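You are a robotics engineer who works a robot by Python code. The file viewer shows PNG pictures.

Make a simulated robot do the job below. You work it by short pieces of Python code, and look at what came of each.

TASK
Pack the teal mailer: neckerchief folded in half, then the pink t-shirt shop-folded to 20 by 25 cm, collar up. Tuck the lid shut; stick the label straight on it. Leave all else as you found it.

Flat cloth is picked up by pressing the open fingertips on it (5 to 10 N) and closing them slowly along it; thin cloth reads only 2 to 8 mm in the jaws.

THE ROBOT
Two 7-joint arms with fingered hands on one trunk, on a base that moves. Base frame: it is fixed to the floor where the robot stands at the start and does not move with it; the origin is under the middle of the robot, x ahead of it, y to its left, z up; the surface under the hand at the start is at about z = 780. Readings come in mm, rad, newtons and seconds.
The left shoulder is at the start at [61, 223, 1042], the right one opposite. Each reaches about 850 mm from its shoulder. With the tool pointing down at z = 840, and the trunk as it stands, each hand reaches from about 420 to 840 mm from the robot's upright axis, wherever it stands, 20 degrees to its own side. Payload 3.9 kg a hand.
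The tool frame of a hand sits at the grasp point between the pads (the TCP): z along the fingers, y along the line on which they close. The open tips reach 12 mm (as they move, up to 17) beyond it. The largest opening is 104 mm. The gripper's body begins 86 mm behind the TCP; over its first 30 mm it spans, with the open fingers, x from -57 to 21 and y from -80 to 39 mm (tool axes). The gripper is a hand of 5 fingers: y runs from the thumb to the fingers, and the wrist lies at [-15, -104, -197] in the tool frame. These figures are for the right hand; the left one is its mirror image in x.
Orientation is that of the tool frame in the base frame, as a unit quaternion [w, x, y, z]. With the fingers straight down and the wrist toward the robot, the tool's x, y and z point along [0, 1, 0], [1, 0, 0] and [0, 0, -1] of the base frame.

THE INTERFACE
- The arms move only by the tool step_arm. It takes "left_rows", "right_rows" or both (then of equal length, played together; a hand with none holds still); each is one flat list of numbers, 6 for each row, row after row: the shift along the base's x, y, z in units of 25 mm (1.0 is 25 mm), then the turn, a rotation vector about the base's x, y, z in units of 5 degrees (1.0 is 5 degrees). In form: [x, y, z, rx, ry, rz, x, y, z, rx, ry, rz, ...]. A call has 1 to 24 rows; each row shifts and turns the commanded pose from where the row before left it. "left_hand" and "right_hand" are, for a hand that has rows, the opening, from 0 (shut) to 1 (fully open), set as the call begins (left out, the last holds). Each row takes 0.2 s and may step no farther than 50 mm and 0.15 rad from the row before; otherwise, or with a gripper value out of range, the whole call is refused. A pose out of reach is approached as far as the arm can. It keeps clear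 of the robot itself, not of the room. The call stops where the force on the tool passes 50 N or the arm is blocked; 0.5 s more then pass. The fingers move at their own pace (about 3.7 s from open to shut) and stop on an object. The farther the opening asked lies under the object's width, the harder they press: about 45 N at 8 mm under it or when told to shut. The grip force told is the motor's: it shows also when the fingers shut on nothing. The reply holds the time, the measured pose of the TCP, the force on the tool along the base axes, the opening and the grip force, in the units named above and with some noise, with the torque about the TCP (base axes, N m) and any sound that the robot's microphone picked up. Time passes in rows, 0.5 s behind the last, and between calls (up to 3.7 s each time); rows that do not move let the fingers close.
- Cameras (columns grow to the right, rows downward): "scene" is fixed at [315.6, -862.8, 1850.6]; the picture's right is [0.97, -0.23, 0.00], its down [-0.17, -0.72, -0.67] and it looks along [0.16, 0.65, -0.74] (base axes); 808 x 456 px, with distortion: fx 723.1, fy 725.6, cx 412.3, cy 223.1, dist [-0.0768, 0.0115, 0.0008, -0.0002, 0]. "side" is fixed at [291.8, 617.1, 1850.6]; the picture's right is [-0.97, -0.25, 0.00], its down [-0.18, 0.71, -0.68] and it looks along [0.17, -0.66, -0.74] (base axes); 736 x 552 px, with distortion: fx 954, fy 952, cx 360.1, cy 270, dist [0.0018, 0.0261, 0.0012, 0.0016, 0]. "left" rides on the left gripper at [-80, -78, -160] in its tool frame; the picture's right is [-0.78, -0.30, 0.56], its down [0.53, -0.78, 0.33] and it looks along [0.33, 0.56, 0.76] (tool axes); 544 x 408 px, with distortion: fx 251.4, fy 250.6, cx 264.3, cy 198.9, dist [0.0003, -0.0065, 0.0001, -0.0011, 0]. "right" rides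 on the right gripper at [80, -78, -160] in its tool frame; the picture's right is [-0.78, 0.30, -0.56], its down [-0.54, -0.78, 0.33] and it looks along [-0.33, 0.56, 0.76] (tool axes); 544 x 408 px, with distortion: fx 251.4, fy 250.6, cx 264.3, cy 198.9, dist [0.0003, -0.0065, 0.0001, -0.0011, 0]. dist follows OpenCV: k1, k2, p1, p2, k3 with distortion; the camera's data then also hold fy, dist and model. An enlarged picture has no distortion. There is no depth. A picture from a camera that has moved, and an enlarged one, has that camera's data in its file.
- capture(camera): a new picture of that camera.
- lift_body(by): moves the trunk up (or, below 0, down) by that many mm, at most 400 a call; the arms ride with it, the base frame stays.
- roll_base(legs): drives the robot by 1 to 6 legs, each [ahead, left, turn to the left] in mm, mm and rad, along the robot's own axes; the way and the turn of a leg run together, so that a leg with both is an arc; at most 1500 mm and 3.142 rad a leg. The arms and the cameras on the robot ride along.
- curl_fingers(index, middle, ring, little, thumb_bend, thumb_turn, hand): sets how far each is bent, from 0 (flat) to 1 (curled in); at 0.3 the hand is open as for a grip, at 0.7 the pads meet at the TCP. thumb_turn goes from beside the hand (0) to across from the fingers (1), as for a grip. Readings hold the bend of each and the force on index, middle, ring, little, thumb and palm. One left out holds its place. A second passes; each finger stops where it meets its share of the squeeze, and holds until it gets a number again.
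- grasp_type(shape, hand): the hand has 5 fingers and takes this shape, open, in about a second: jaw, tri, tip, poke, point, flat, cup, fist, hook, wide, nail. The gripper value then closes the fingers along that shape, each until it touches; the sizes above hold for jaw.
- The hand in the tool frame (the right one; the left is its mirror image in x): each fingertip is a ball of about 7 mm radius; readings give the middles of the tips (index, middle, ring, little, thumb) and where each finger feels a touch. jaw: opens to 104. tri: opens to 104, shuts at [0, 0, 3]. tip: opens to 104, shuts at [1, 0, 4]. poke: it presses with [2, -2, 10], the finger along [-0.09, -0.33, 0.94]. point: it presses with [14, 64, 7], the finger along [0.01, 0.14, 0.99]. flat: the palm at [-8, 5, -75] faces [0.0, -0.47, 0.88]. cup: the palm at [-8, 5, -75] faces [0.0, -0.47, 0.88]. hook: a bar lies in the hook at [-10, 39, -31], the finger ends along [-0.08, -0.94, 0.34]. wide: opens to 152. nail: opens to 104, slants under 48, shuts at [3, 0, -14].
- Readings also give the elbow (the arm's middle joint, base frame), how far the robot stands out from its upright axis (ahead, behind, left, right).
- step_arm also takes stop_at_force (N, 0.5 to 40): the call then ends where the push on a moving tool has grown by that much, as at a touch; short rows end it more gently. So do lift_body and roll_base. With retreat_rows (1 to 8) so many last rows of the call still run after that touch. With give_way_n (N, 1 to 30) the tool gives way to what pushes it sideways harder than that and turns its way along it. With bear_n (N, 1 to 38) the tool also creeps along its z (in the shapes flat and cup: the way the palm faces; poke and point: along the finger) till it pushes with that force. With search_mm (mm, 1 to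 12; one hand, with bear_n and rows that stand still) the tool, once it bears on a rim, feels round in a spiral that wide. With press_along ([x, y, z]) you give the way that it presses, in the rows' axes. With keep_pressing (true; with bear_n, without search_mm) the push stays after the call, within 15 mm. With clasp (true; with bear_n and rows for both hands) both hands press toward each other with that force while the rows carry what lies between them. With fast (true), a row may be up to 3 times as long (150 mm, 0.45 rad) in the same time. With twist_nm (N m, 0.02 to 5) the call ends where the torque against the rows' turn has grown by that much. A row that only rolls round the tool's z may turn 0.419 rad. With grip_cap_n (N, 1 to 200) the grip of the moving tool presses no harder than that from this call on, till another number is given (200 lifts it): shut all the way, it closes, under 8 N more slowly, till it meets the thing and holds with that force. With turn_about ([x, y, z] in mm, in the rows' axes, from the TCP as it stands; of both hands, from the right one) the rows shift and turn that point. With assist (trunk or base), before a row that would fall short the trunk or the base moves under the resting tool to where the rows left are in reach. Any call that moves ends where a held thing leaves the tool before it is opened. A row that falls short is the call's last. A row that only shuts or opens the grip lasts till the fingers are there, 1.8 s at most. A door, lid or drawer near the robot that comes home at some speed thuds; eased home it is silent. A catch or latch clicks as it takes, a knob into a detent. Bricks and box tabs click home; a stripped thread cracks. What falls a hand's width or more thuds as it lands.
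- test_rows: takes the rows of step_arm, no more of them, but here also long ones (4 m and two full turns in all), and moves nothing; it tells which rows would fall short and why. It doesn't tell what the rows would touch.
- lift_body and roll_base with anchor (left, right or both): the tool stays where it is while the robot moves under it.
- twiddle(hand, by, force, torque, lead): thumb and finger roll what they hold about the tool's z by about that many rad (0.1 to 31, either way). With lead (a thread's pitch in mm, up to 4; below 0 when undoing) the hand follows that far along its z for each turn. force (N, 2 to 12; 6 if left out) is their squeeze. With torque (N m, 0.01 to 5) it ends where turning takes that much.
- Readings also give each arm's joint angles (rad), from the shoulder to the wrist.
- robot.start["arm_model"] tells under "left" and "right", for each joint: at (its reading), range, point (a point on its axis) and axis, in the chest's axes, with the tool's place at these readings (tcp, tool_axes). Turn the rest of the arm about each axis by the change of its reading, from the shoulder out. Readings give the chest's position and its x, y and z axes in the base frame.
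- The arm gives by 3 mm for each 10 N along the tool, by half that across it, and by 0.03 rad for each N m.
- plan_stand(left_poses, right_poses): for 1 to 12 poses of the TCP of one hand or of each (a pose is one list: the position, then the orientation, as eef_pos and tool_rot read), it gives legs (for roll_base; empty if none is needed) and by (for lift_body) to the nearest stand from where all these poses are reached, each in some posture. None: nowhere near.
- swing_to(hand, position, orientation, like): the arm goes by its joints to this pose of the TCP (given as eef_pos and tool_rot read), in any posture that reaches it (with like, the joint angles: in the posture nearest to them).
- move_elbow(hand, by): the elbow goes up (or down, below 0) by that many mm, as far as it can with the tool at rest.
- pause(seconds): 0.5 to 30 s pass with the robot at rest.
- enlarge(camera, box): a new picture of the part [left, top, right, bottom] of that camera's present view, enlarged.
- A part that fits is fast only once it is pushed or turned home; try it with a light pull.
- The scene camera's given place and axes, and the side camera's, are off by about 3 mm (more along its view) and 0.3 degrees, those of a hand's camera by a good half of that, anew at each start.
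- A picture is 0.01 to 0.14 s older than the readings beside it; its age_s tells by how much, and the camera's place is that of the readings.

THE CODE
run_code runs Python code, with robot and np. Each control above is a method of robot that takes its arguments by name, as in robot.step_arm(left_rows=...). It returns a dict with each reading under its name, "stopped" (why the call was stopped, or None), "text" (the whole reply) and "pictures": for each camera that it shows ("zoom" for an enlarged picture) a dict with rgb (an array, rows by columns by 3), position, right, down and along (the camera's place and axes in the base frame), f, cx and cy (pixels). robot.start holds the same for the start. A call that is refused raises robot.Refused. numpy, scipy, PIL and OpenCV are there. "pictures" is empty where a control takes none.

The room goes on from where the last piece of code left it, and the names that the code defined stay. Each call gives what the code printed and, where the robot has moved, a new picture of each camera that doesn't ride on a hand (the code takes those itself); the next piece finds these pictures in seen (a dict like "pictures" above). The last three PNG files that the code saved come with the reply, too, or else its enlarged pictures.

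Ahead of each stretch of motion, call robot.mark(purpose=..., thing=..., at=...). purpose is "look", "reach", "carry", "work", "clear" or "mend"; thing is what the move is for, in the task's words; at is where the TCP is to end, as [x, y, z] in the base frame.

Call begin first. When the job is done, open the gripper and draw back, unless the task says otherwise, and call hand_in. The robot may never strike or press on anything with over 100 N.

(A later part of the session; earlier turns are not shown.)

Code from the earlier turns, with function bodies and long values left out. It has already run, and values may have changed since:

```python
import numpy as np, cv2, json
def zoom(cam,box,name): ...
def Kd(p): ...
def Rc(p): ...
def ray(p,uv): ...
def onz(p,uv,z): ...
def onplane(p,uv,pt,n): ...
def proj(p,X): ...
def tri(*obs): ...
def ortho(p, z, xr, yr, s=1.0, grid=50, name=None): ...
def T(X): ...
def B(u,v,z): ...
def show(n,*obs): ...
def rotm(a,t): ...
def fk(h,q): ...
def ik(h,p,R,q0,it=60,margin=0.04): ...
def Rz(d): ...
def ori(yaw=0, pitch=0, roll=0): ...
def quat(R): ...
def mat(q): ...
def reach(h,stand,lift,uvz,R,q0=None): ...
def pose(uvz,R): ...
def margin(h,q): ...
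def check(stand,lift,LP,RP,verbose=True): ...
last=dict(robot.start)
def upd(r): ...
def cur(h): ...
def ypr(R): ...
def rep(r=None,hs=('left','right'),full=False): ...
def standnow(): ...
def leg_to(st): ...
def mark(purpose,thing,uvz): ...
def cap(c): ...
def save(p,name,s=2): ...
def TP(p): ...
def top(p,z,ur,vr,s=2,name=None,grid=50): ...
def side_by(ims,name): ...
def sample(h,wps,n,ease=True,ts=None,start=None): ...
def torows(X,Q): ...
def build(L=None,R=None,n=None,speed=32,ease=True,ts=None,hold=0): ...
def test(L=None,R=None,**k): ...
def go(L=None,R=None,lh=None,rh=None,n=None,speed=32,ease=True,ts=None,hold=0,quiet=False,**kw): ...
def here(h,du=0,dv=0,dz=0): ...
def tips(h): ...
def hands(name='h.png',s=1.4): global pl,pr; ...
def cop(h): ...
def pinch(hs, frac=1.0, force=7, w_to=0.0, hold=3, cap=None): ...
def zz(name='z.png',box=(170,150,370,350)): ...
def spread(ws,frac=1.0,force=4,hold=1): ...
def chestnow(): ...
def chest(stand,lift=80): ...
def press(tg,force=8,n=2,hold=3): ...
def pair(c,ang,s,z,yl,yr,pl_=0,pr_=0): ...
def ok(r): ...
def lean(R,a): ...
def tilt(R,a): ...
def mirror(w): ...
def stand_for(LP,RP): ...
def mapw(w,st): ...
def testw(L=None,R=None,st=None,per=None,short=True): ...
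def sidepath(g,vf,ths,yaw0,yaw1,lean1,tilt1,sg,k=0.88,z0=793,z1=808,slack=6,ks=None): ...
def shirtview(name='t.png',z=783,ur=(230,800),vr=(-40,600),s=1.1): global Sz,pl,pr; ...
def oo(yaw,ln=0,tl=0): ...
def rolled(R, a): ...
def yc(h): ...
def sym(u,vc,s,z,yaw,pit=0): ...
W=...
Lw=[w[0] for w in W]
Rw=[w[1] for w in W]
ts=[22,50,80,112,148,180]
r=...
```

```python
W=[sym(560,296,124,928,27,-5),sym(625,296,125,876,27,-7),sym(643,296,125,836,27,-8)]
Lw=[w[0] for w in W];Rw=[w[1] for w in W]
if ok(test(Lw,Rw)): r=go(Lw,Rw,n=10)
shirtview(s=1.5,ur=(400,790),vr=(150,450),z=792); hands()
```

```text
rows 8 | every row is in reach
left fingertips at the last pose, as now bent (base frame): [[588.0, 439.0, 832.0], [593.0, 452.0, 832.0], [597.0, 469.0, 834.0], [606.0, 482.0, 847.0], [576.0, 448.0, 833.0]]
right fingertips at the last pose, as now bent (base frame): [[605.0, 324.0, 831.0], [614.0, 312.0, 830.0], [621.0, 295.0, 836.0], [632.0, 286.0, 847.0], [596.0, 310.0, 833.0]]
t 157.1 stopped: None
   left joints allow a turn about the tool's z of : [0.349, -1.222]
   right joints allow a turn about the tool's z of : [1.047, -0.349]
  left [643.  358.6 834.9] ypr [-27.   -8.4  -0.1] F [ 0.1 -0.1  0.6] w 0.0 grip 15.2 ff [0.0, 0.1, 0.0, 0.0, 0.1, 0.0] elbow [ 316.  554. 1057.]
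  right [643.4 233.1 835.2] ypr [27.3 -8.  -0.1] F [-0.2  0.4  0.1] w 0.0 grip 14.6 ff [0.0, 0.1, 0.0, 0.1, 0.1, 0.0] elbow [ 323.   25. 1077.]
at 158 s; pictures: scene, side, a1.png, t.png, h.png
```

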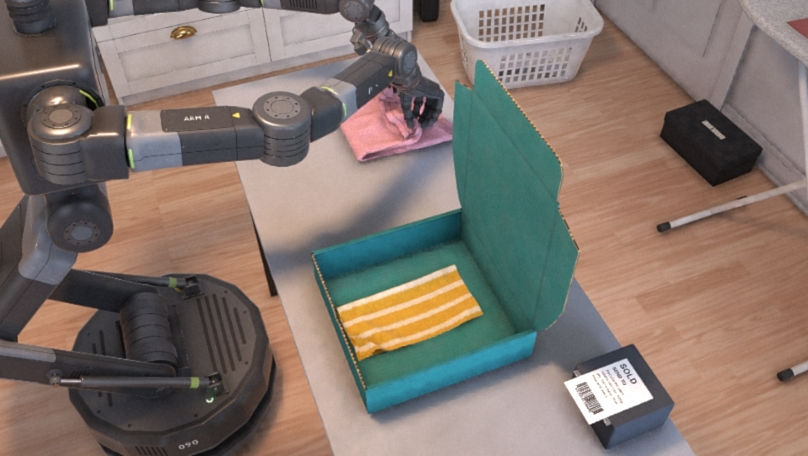

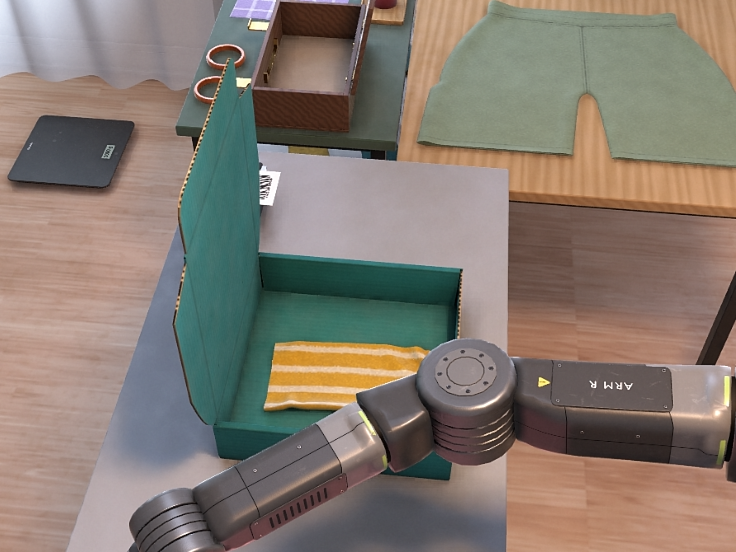

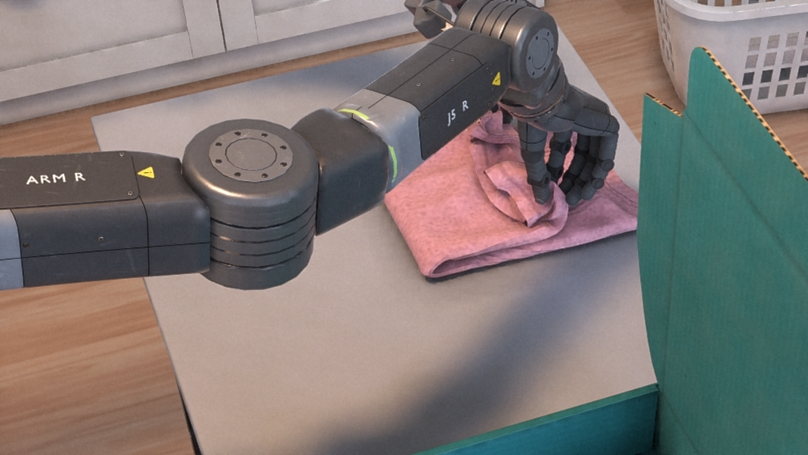

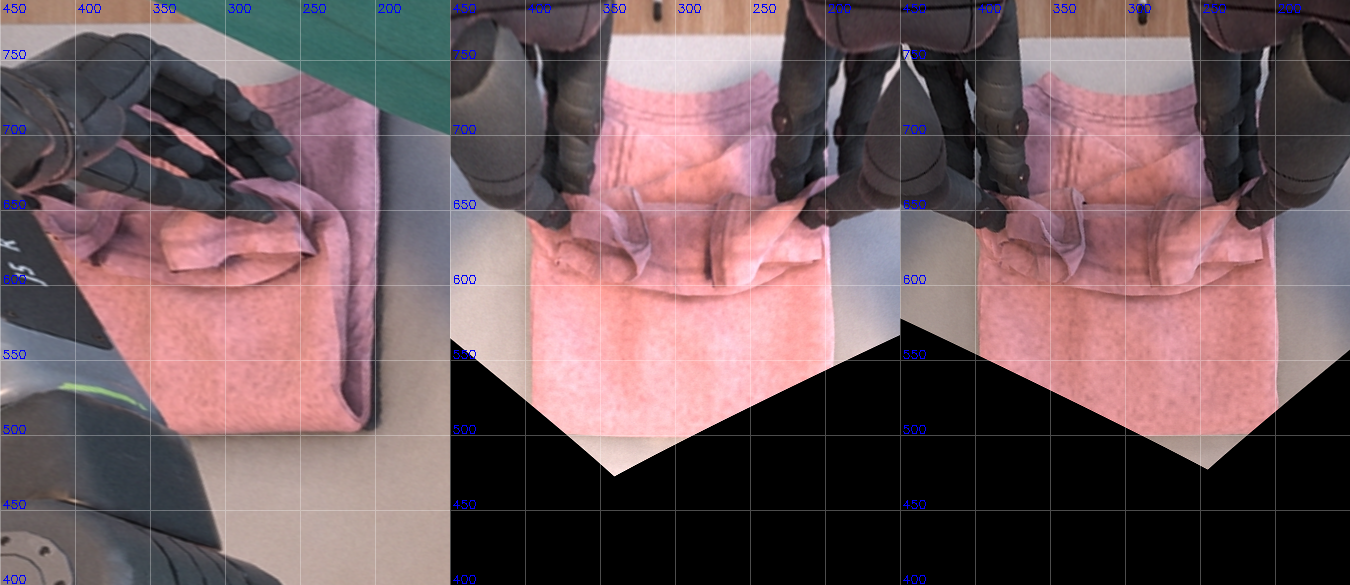

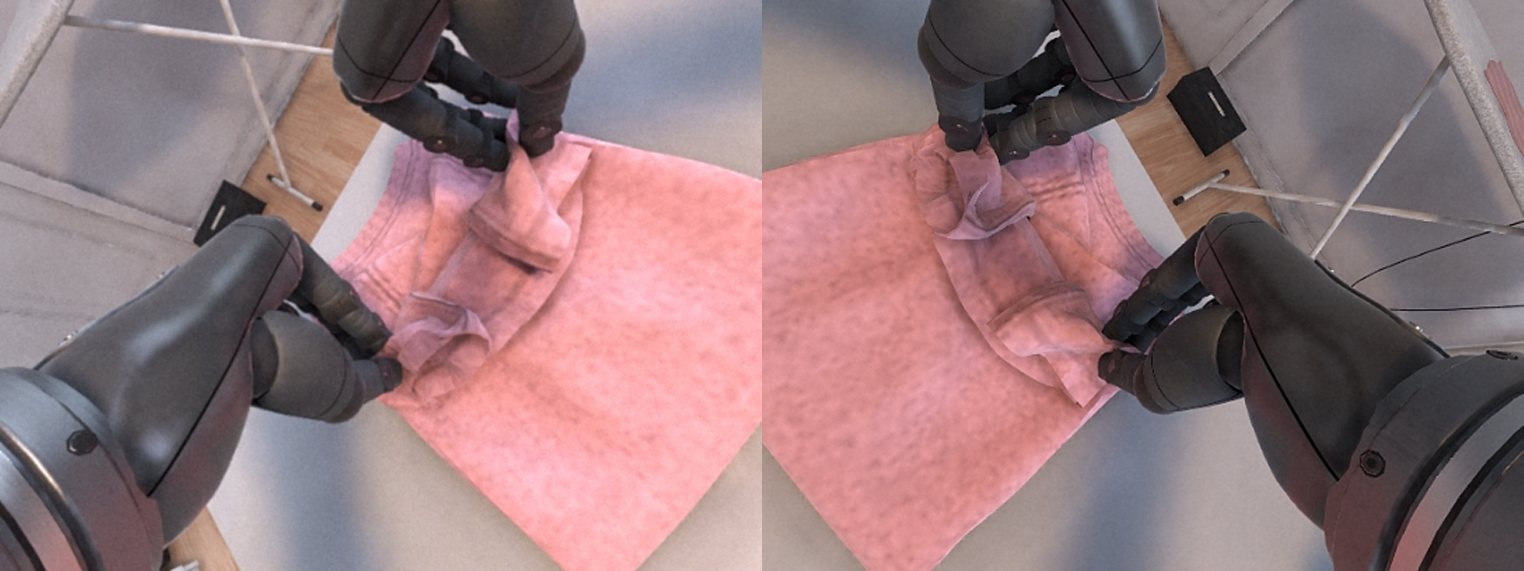

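```python
W=[sym(640,296,125,826,26,2)]
r=go([w[0] for w in W],[w[1] for w in W],lh=0.40,rh=0.40,n=7,ease=False)
hands('h0.png')
mark('work','pink t-shirt',(735,238,832))
W=[sym(665,296,120,827,27,11),sym(738,296,118,831,28,22)]
Lw=[w[0] for w in W];Rw=[w[1] for w in W]
if ok(test(Lw,Rw,ts=[1,3])): r=go(Lw,Rw,ts=[1,3],n=10)
print(tips('left'),tips('right'))
shirtview(s=1.5,ur=(400,790),vr=(150,450),z=800); hands()
```

```text
t 160.9 stopped: None
   left joints allow a turn about the tool's z of : [0.698, -1.571]
   right joints allow a turn about the tool's z of : [1.396, -0.698]
  left [640.1 358.5 825.9] ypr [-26.    2.3  -0.3] F [0.1 0.1 0.3] w 40.7 grip 0.0 ff [0.0, 0.1, 0.1, 0.1, 0.1, 0.0] elbow [ 299.  601. 1039.]
  right [639.3 234.2 825.7] ypr [25.9  1.7 -0.3] F [-0.5  0.1  0.1] w 42.1 grip 0.0 ff [0.0, 0.1, 0.0, 0.0, 0.0, 0.0] elbow [ 314.  -20. 1069.]
rows 4 | every row is in reach
left fingertips at the last pose, as now bent (base frame): [[706.0, 437.0, 838.0], [712.0, 453.0, 838.0], [717.0, 469.0, 841.0], [719.0, 483.0, 854.0], [659.0, 461.0, 818.0]]
right fingertips at the last pose, as now bent (base frame): [[718.0, 355.0, 839.0], [728.0, 341.0, 839.0], [737.0, 327.0, 842.0], [743.0, 313.0, 854.0], [678.0, 319.0, 818.0]]
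t 164.6 stopped: None
   left joints allow a turn about the tool's z of : [0.0, 0.0]
   right joints allow a turn about the tool's z of : [0.0, 0.0]
  left [737.9 355.3 831. ] ypr [-27.8  21.9   0.1] F [-0.4 -0.  -0.3] w 40.7 grip 0.0 ff [0.1, 0.0, 0.1, 0.0, 0.0, 0.0] elbow [ 307.  545. 1021.]
  right [738.  236.7 831.6] ypr [28.1 22.   0.2] F [-0.3 -0.4 -0.1] w 42.1 grip 0.1 ff [0.1, 0.0, 0.0, 0.1, 0.1, 0.0] elbow [ 314.   34. 1036.]
[[760.  336.9 838. ]
 [767.  352.9 837.2]
 [773.3 367.8 840.7]
 [778.7 381.7 854.1]
 [715.8 367.6 816.9]] [[759.  255.2 838.7]
 [767.4 240.4 838.1]
 [774.7 224.  842.2]
 [778.5 209.2 854.1]
 [715.  224.5 818. ]]
at 165 s; pictures: scene, side, a1.png, t.png, h.png
```

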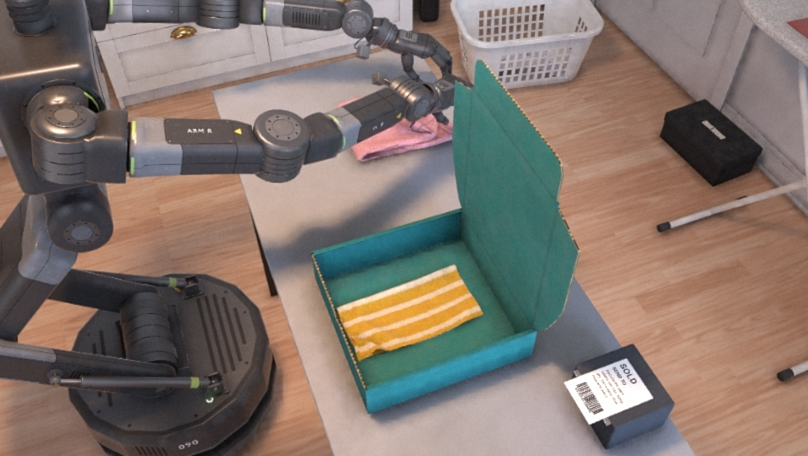

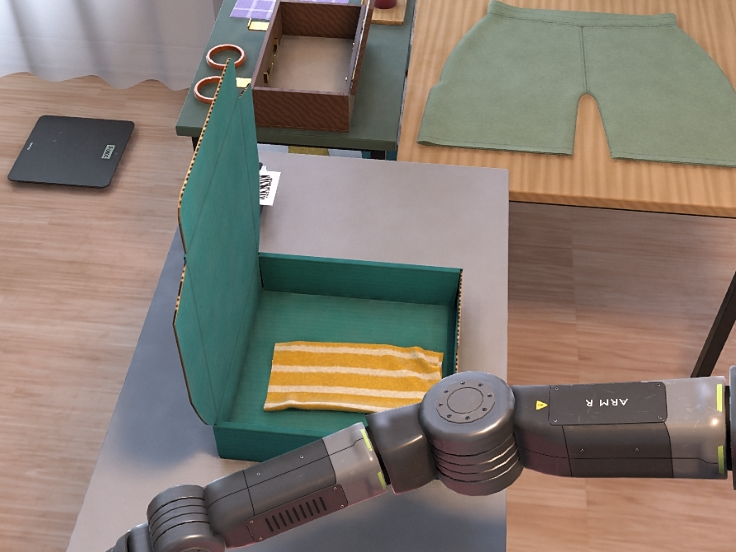

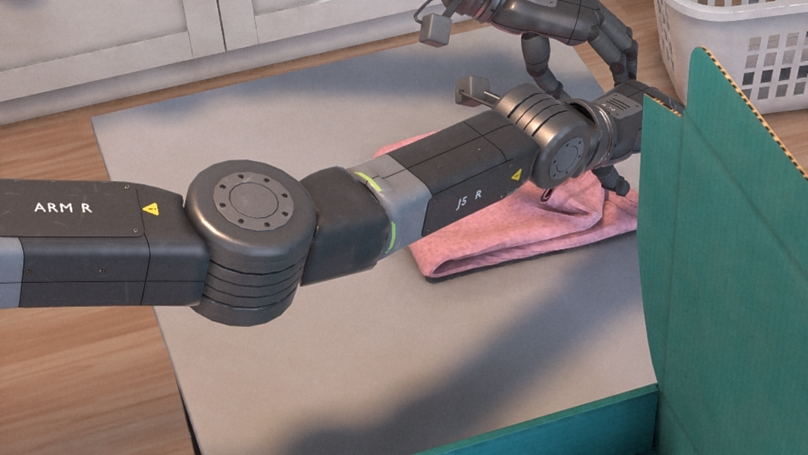

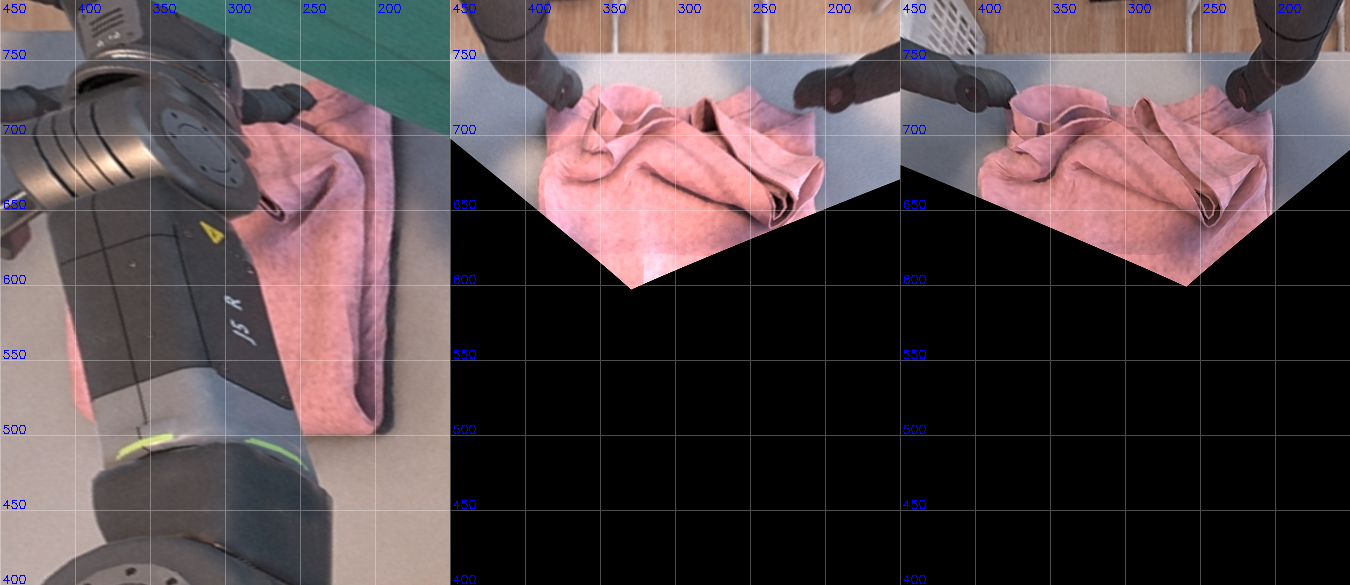

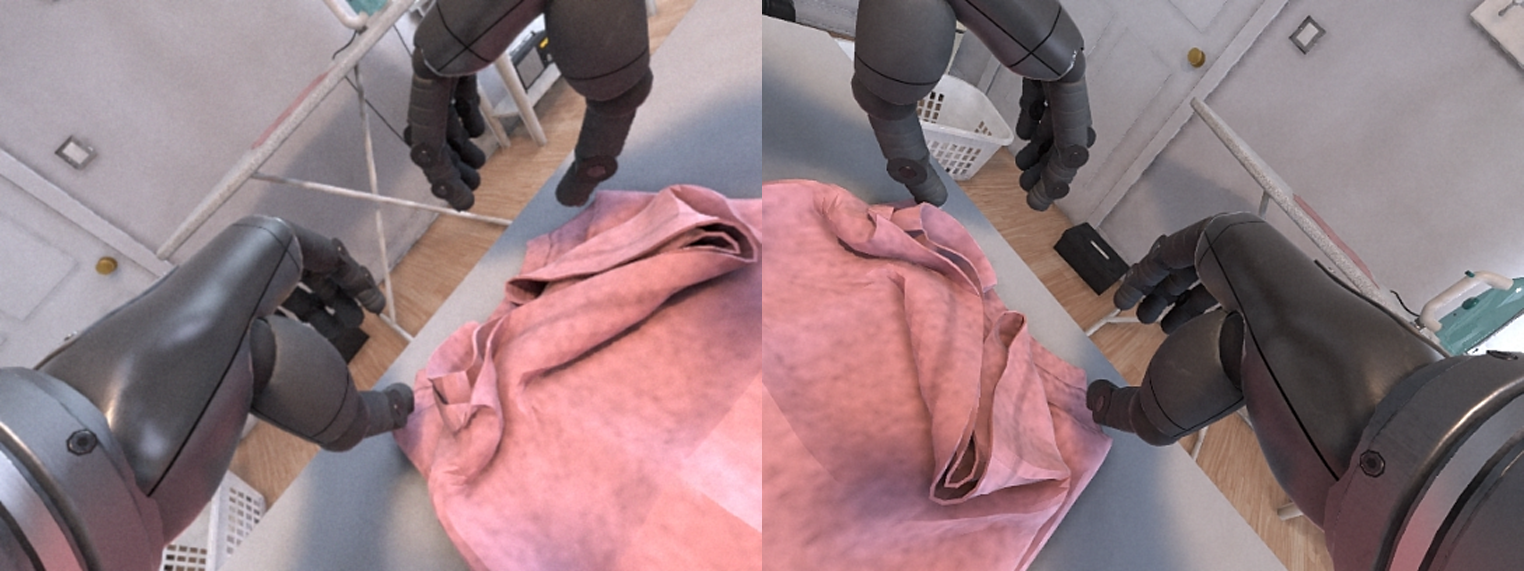

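```python
mark('reach','pink t-shirt',(512,225,797))
W=[sym(728,296,120,868,27,19),sym(620,296,132,882,25,12),sym(520,297,144,860,22,7),sym(511,297,144,822,22,7)]
Lw=[w[0] for w in W];Rw=[w[1] for w in W]
C=[sym(525,297,133,800,22,7),sym(525,297,133,950,22,10),sym(480,297,133,1110,22,20)]
testw(Lw+[w[0] for w in C],Rw+[w[1] for w in C])
for st in [(-60,-207,0),(-100,-207,0)]:
    P=[sym(440,-207,133,1110,22,20),sym(365,-207,133,1100,22,20),sym(368,-207,133,1010,22,15),sym(480,-207,133,900,22,18),sym(582,-207,133,822,22,27)]
    print(st); testw([w[0] for w in P],[w[1] for w in P],st)
if ok(test(Lw,Rw)): r=go(Lw,Rw,lh=0.33,rh=0.33,n=13)
print(tips('left'),tips('right'))
shirtview(s=1.5,ur=(400,790),vr=(150,450),z=792); hands()
```

```text
per 3 | every row is in reach
(-60, -207, 0)
per 4 | every row is in reach
(-100, -207, 0)
per 4 | every row is in reach
rows 11 | every row is in reach
left fingertips at the last pose, as now bent (base frame): [[482.0, 422.0, 822.0], [486.0, 438.0, 822.0], [490.0, 455.0, 825.0], [494.0, 468.0, 838.0], [429.0, 442.0, 816.0]]
right fingertips at the last pose, as now bent (base frame): [[497.0, 311.0, 822.0], [506.0, 296.0, 822.0], [514.0, 281.0, 826.0], [522.0, 269.0, 838.0], [451.0, 278.0, 816.0]]
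t 168.5 stopped: None
   left joints allow a turn about the tool's z of : [3.316, -2.443]
   right joints allow a turn about the tool's z of : [2.443, -0.524]
  left [511.4 369.5 822.5] ypr [-22.2   6.8  -0. ] F [-0.1  0.2  0.3] w 35.3 grip 0.0 ff [0.0, 0.0, 0.1, 0.0, 0.0, 0.1] elbow [ 244.  692. 1017.]
  right [511.8 224.2 822.3] ypr [22.   6.9  0. ] F [-0.3 -0.1  0. ] w 36.4 grip 0.1 ff [0.0, 0.0, 0.0, 0.0, 0.0, 0.0] elbow [ 276. -109. 1061.]
[[531.7 354.3 821.2]
 [537.3 369.8 822.2]
 [544.5 385.7 824.5]
 [550.5 399.  838.3]
 [488.1 378.9 816.4]] [[532.5 238.  821.8]
 [538.6 223.4 821. ]
 [544.6 206.6 824.8]
 [551.3 194.4 837.2]
 [488.6 215.  817. ]]
at 169 s; pictures: scene, side, a1.png, t.png, h.png
```

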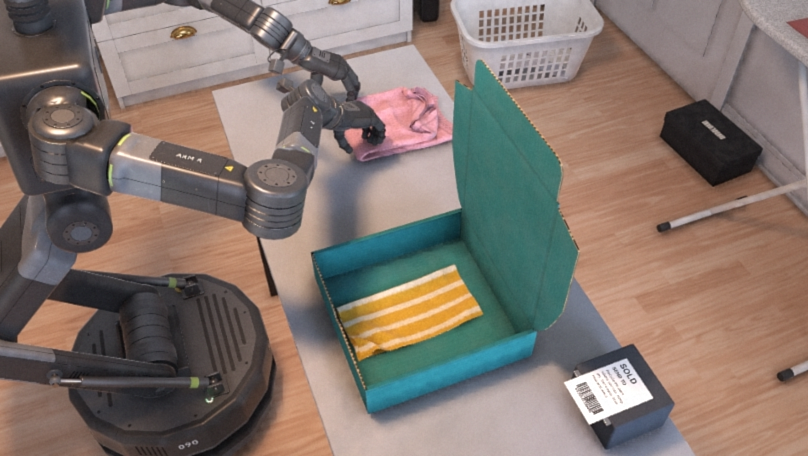

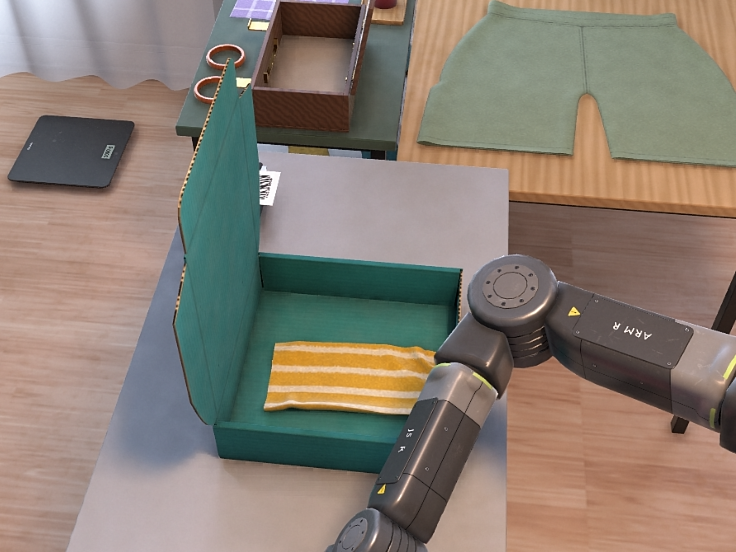

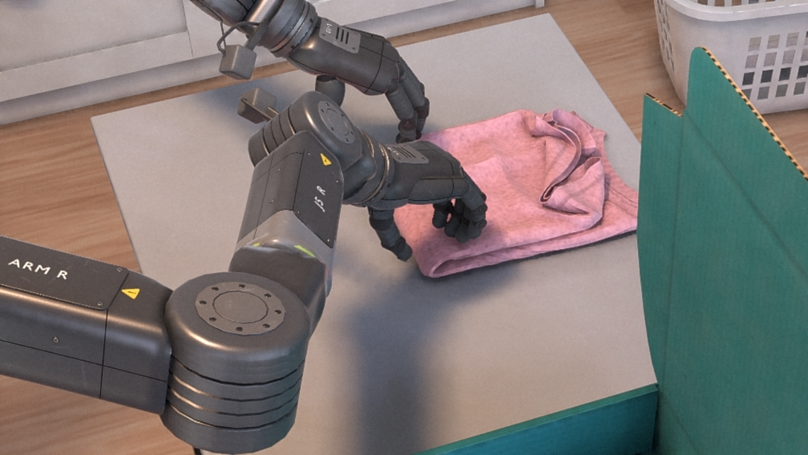

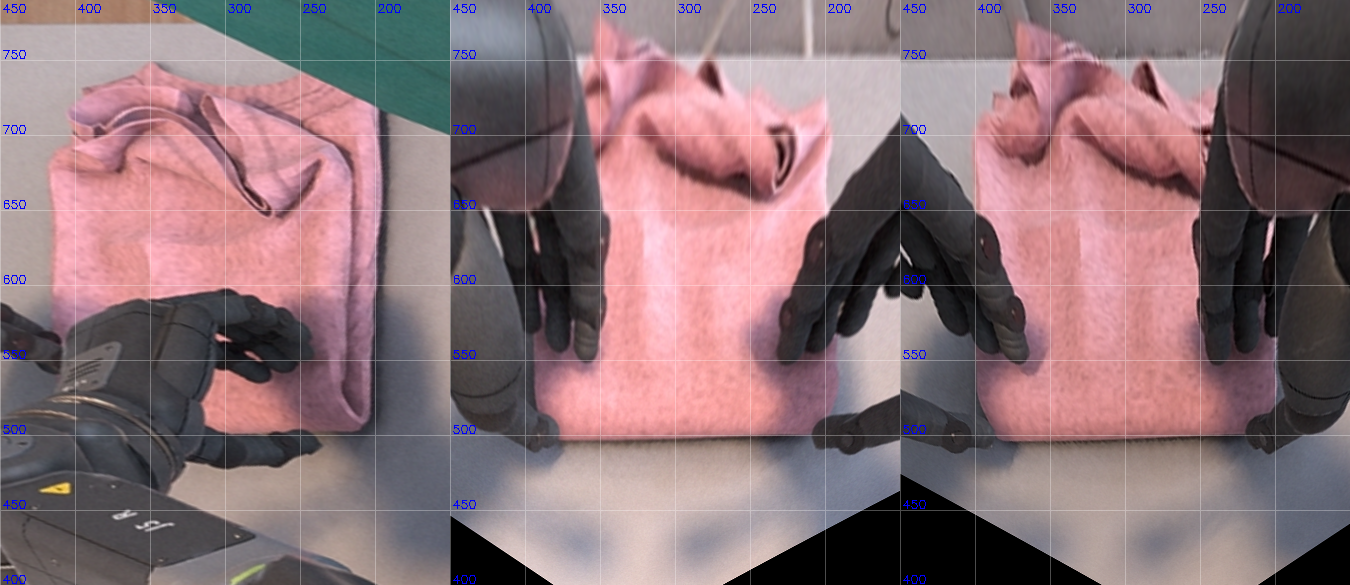

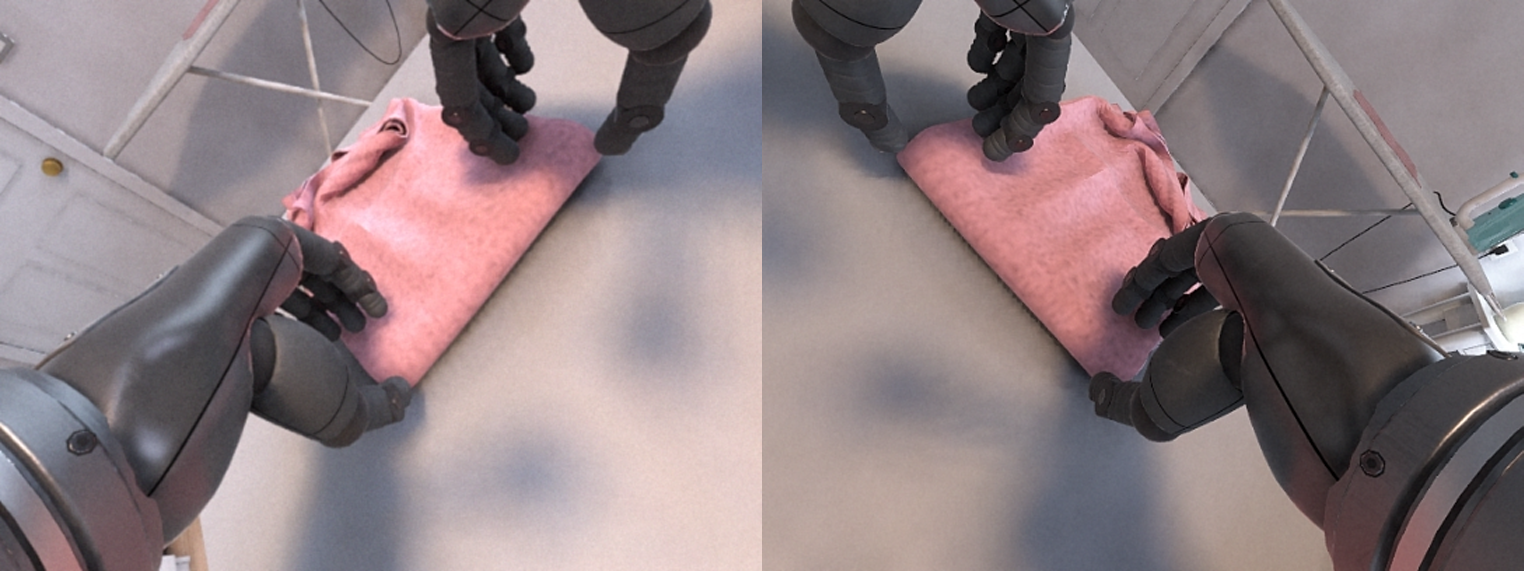

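```python
W=[sym(510,296.5,141,801,22,7)]
r=go([w[0] for w in W],[w[1] for w in W],n=4,quiet=True)
r=upd(robot.step_arm(left_rows=[0]*6*4,right_rows=[0]*6*4,bear_n=8)); rep(r); cop('left');cop('right'); print(tips('left'),tips('right'))
hands(); zz(box=(190,170,370,305));
```

```text
t 171.3 stopped: None
   left_mean force : [-0.44, 0.67, 3.2]
   left_touch : [None, None, None, None, [-4.4, -29.4, 12.0]]
   right_mean force : [-0.33, -0.52, 2.89]
   left joints allow a turn about the tool's z of : [3.142, -2.618]
   right joints allow a turn about the tool's z of : [2.618, -0.524]
  left [511.6 366.1 795.2] ypr [-21.6   7.6   0. ] F [-0.4  1.2  5.5] w 34.6 grip 0.0 ff [0.0, 0.0, 0.0, 0.1, 0.4, 0.0] elbow [ 241.  687. 1004.]
  right [511.  226.9 795.8] ypr [22.   7.4  0. ] F [-0.6 -0.8  5.2] w 35.6 grip 0.1 ff [0.1, 0.0, 0.0, 0.0, 0.0, 0.0] elbow [ 273. -104. 1044.]
left tool F [ 0.9 -0.1 -5.6] tool T [-0.087 -0.021  0.007] centre of pressure x,y [-5.6 15.9]
right tool F [-0.5 -0.2 -5.3] tool T [-0.105 -0.04   0.015] centre of pressure x,y [-6.4 20.4]
[[532.5 351.3 795.2]
 [537.  367.4 793.5]
 [544.3 383.7 798.5]
 [550.2 396.1 811.4]
 [488.4 375.1 788.7]] [[531.7 240.7 795.5]
 [537.5 226.2 794.9]
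 [544.  210.1 799. ]
 [550.5 197.1 810.9]
 [487.9 217.7 790.2]]
at 171 s; pictures: scene, side, h.png, z.png
```

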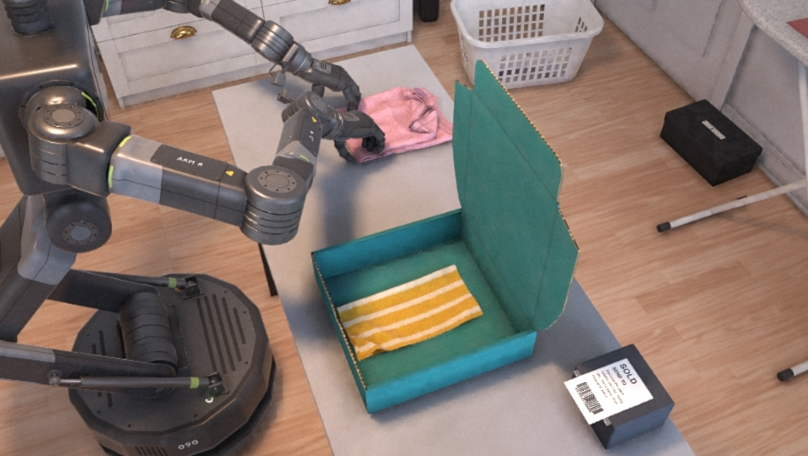

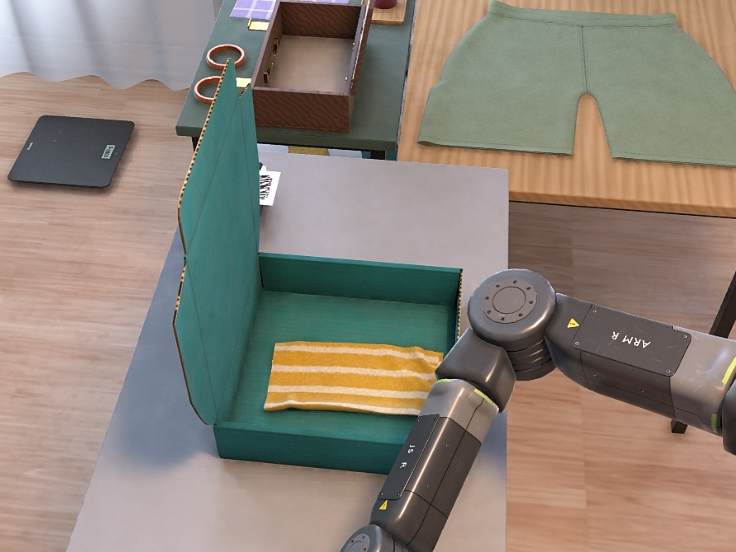

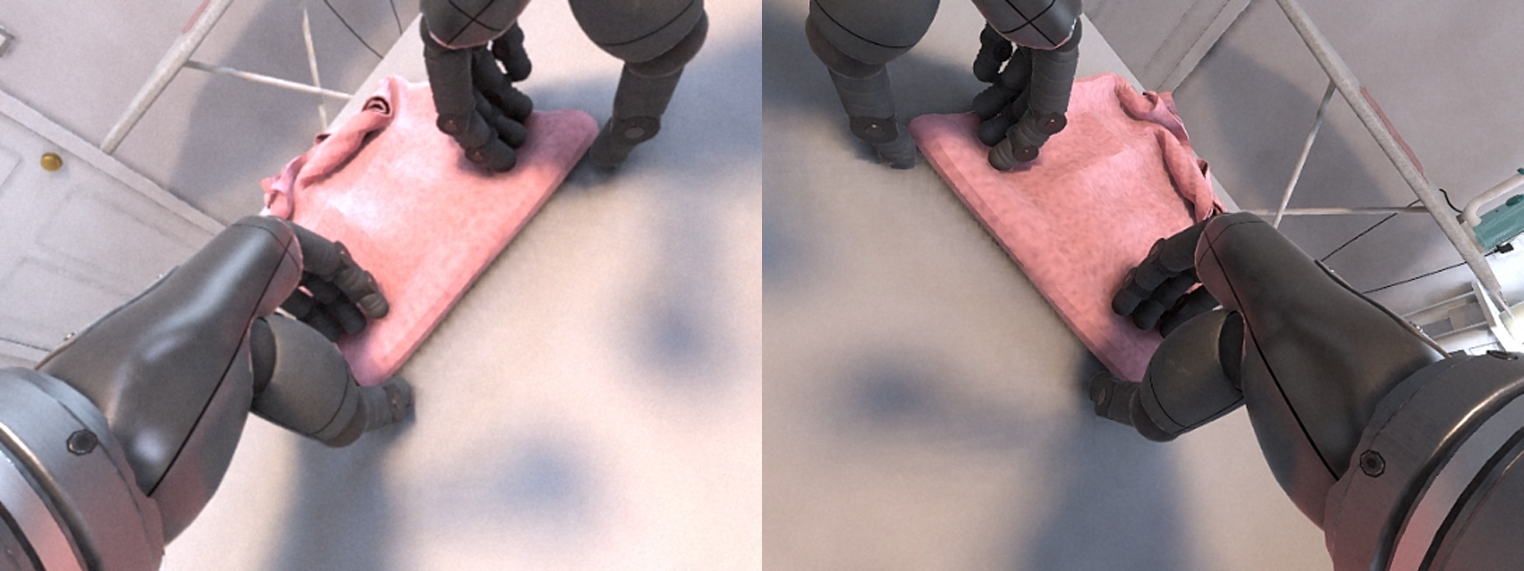

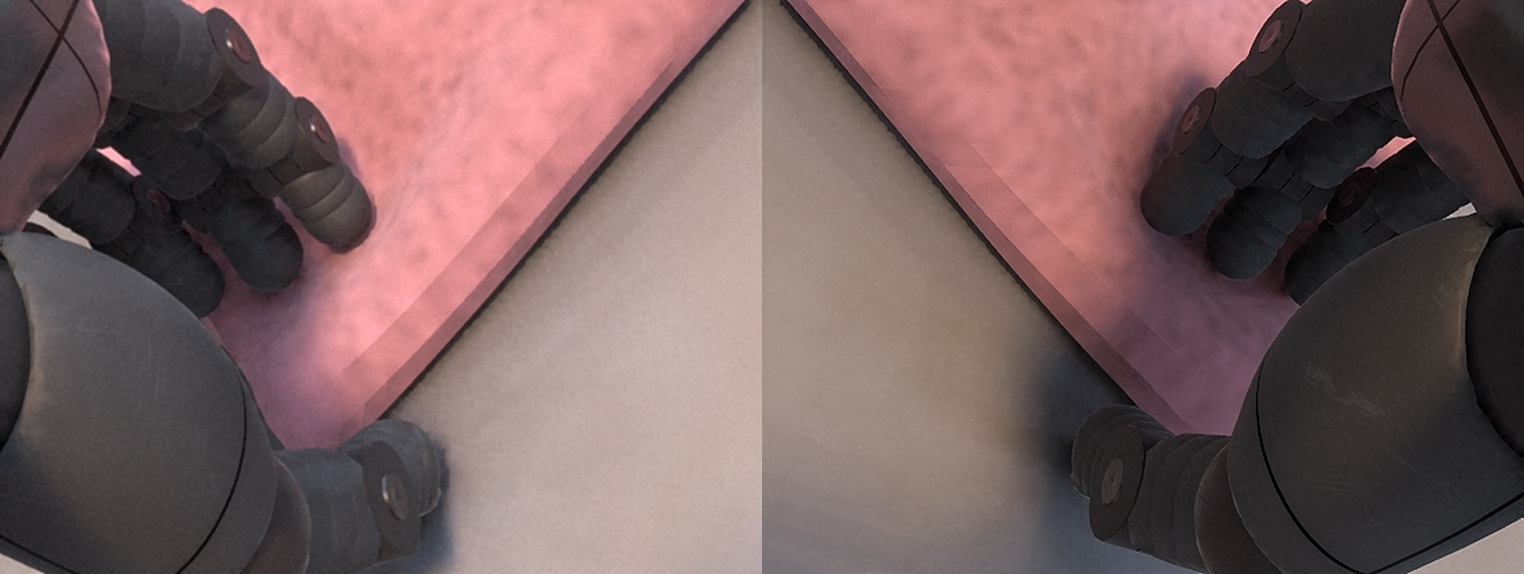

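```python
mark('reach','pink t-shirt',(522,231,796))
r=pinch(['left','right'],frac=0.75,force=7,cap=18); print(last['left_fingertips'],last['right_fingertips'])
shirtview(s=1.5,ur=(400,790),vr=(150,450),z=792); hands(); zz(box=(190,170,370,305));
```

```text
t 173.5 stopped: None
   left_mean force : [0.13, -0.04, 7.42]
   right_mean force : [-0.59, -0.36, 7.28]
   left joints allow a turn about the tool's z of : [2.618, -2.793]
   right joints allow a turn about the tool's z of : [2.793, -0.524]
  left [522.1 361.5 797. ] ypr [-21.7   7.6   0. ] F [-0.5  1.   7.5] w 0.7 grip 18.5 ff [0.1, 0.0, 0.0, 0.0, 0.1, 0.1] elbow [ 248.  680. 1004.]
  right [521.7 232.5 797.6] ypr [22.1  7.4  0. ] F [-0.7 -0.8  7. ] w 0.0 grip 17.8 ff [0.0, 0.0, 0.0, 0.0, 0.1, 0.1] elbow [ 278.  -97. 1044.]
[[-7.4, 8.1, 3.9], [10.2, 8.1, 3.6], [28.3, 2.2, 0.0], [41.4, 3.8, -11.4], [-1.7, -7.2, 3.2]] [[8.7, 5.6, 4.9], [-11.1, 8.0, 3.4], [-28.4, 2.9, 0.7], [-43.4, 3.1, -12.2], [2.9, -7.4, 3.5]]
at 174 s; pictures: scene, side, t.png, h.png, z.png
```

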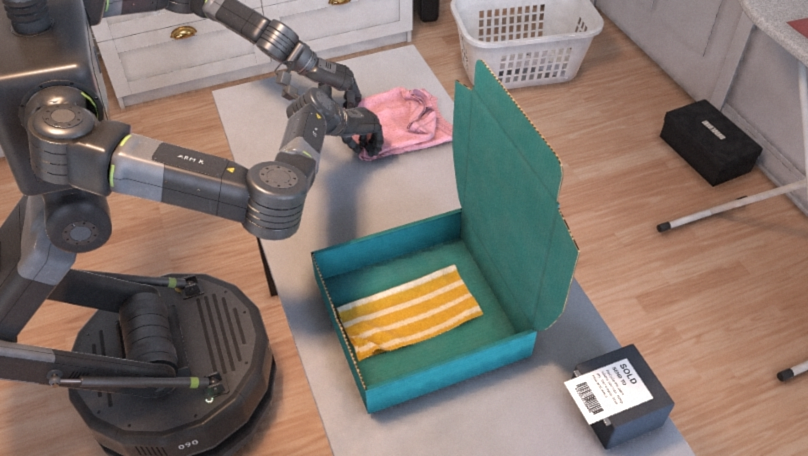

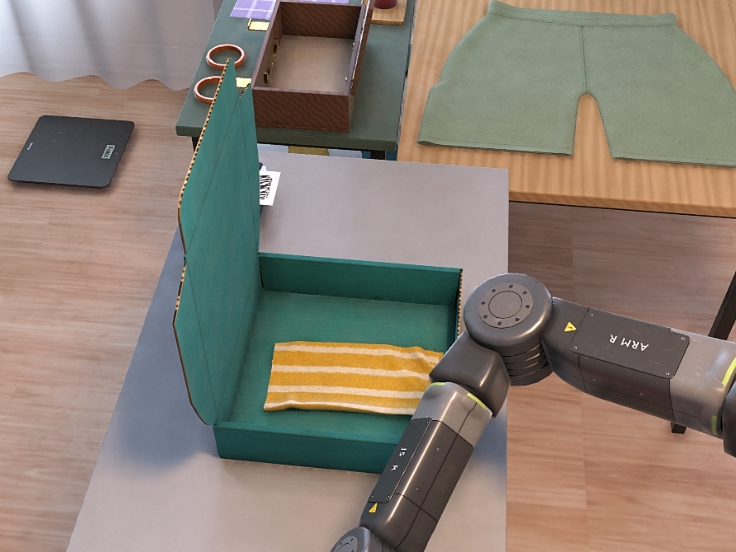

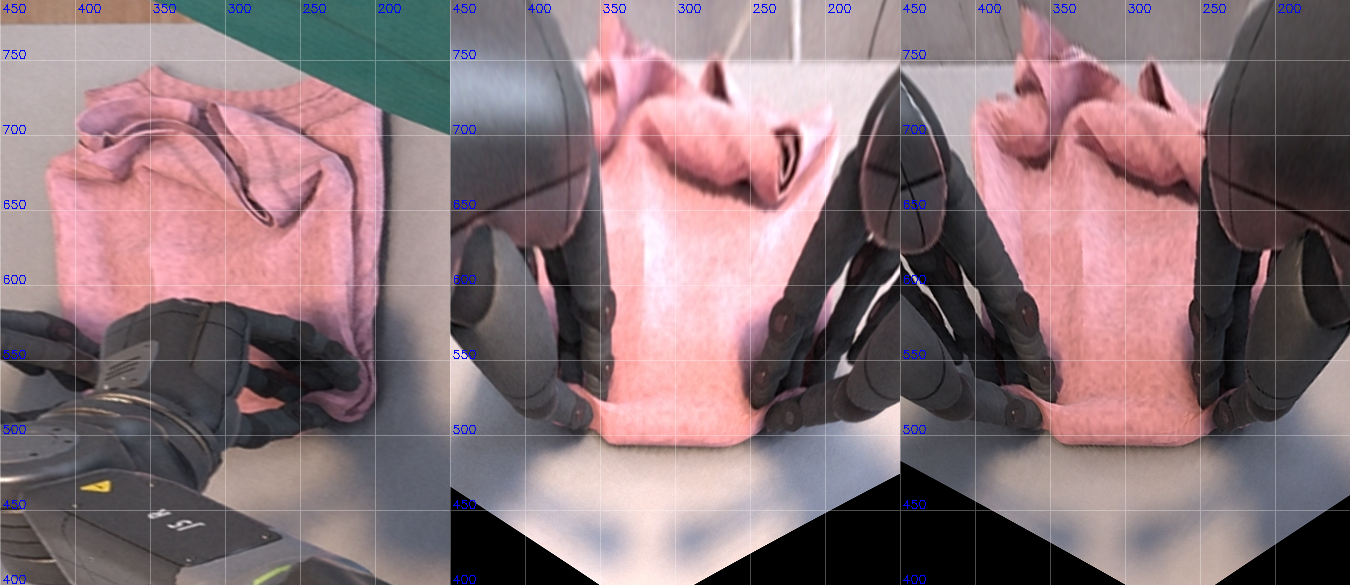

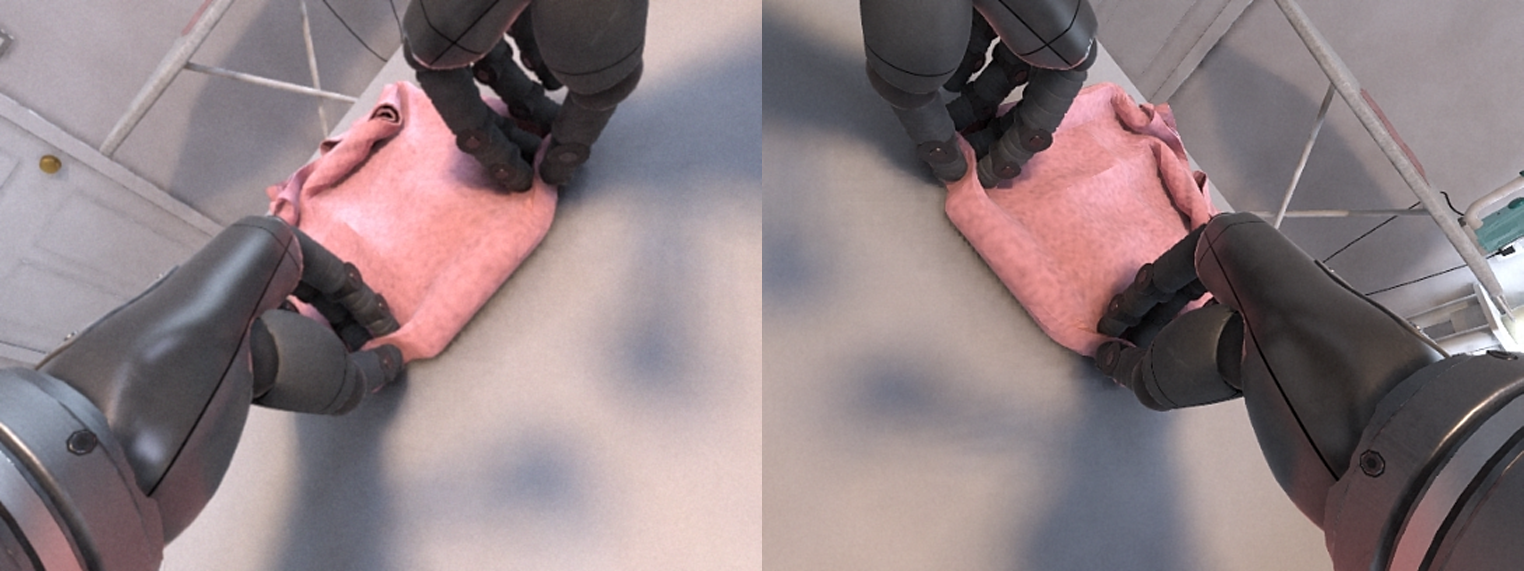

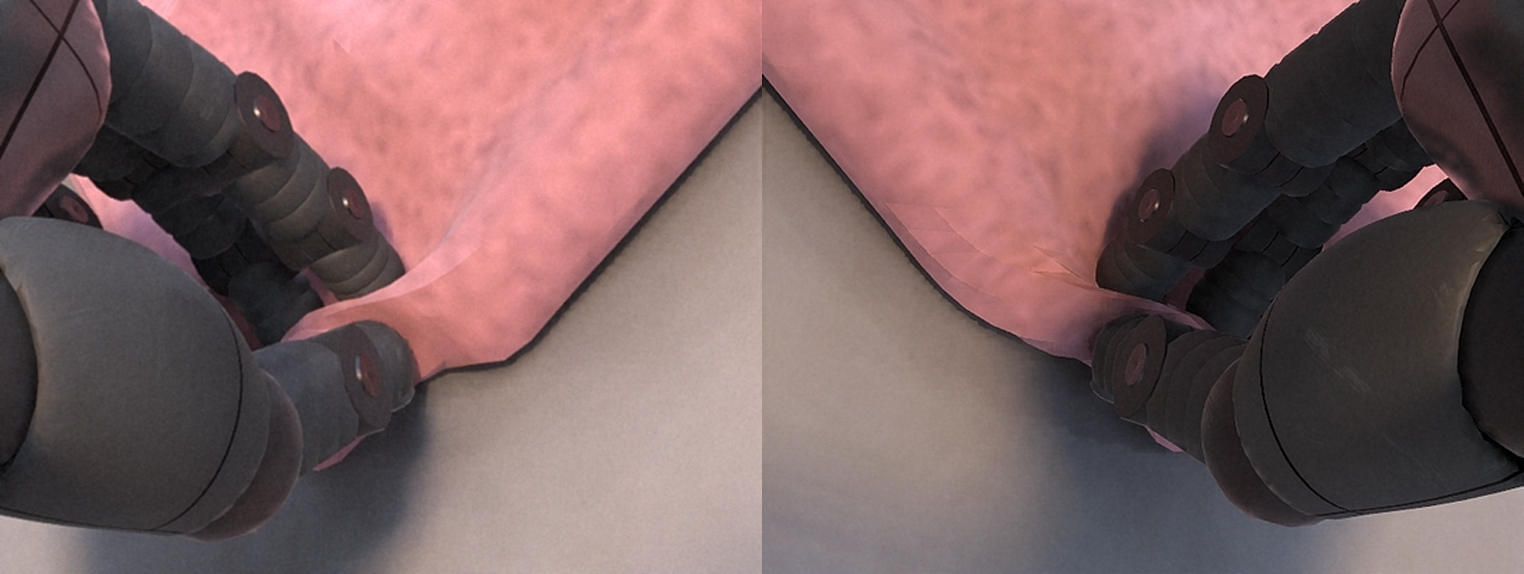

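```python
mark('carry','pink t-shirt',(583,-272,822))
W=[sym(524,297,130,850,22,8),sym(535,297,130,935,22,11)]
r=go([w[0] for w in W],[w[1] for w in W],n=8); print(last['left_fingertips'],last['right_fingertips'])
shirtview(s=1.5,ur=(400,790),vr=(150,450),z=792); hands()
```

```text
t 176.6 stopped: None
   left joints allow a turn about the tool's z of : [3.142, -2.443]
   right joints allow a turn about the tool's z of : [2.443, -3.142]
  left [535.2 362.4 930.9] ypr [-21.9  10.6  -0.1] F [ 0.   0.1 -0.3] w 0.4 grip 18.2 ff [0.0, 0.1, 0.1, 0.0, 0.0, 0.0] elbow [ 262.  689. 1061.]
  right [535.2 231.3 931.7] ypr [22.  10.9 -0. ] F [-0.1  0.1 -0.5] w 0.0 grip 17.9 ff [0.0, 0.0, 0.0, 0.1, 0.1, 0.0] elbow [ 283. -110. 1112.]
[[-8.2, 7.9, 4.4], [10.2, 8.1, 3.6], [28.3, 2.2, 0.0], [41.4, 3.8, -11.4], [-1.7, -7.2, 3.2]] [[8.7, 5.6, 4.9], [-11.1, 8.0, 3.4], [-27.8, 0.9, 0.2], [-43.4, 3.1, -12.2], [2.9, -7.4, 3.5]]
at 177 s; pictures: scene, side, a1.png, t.png, h.png
```

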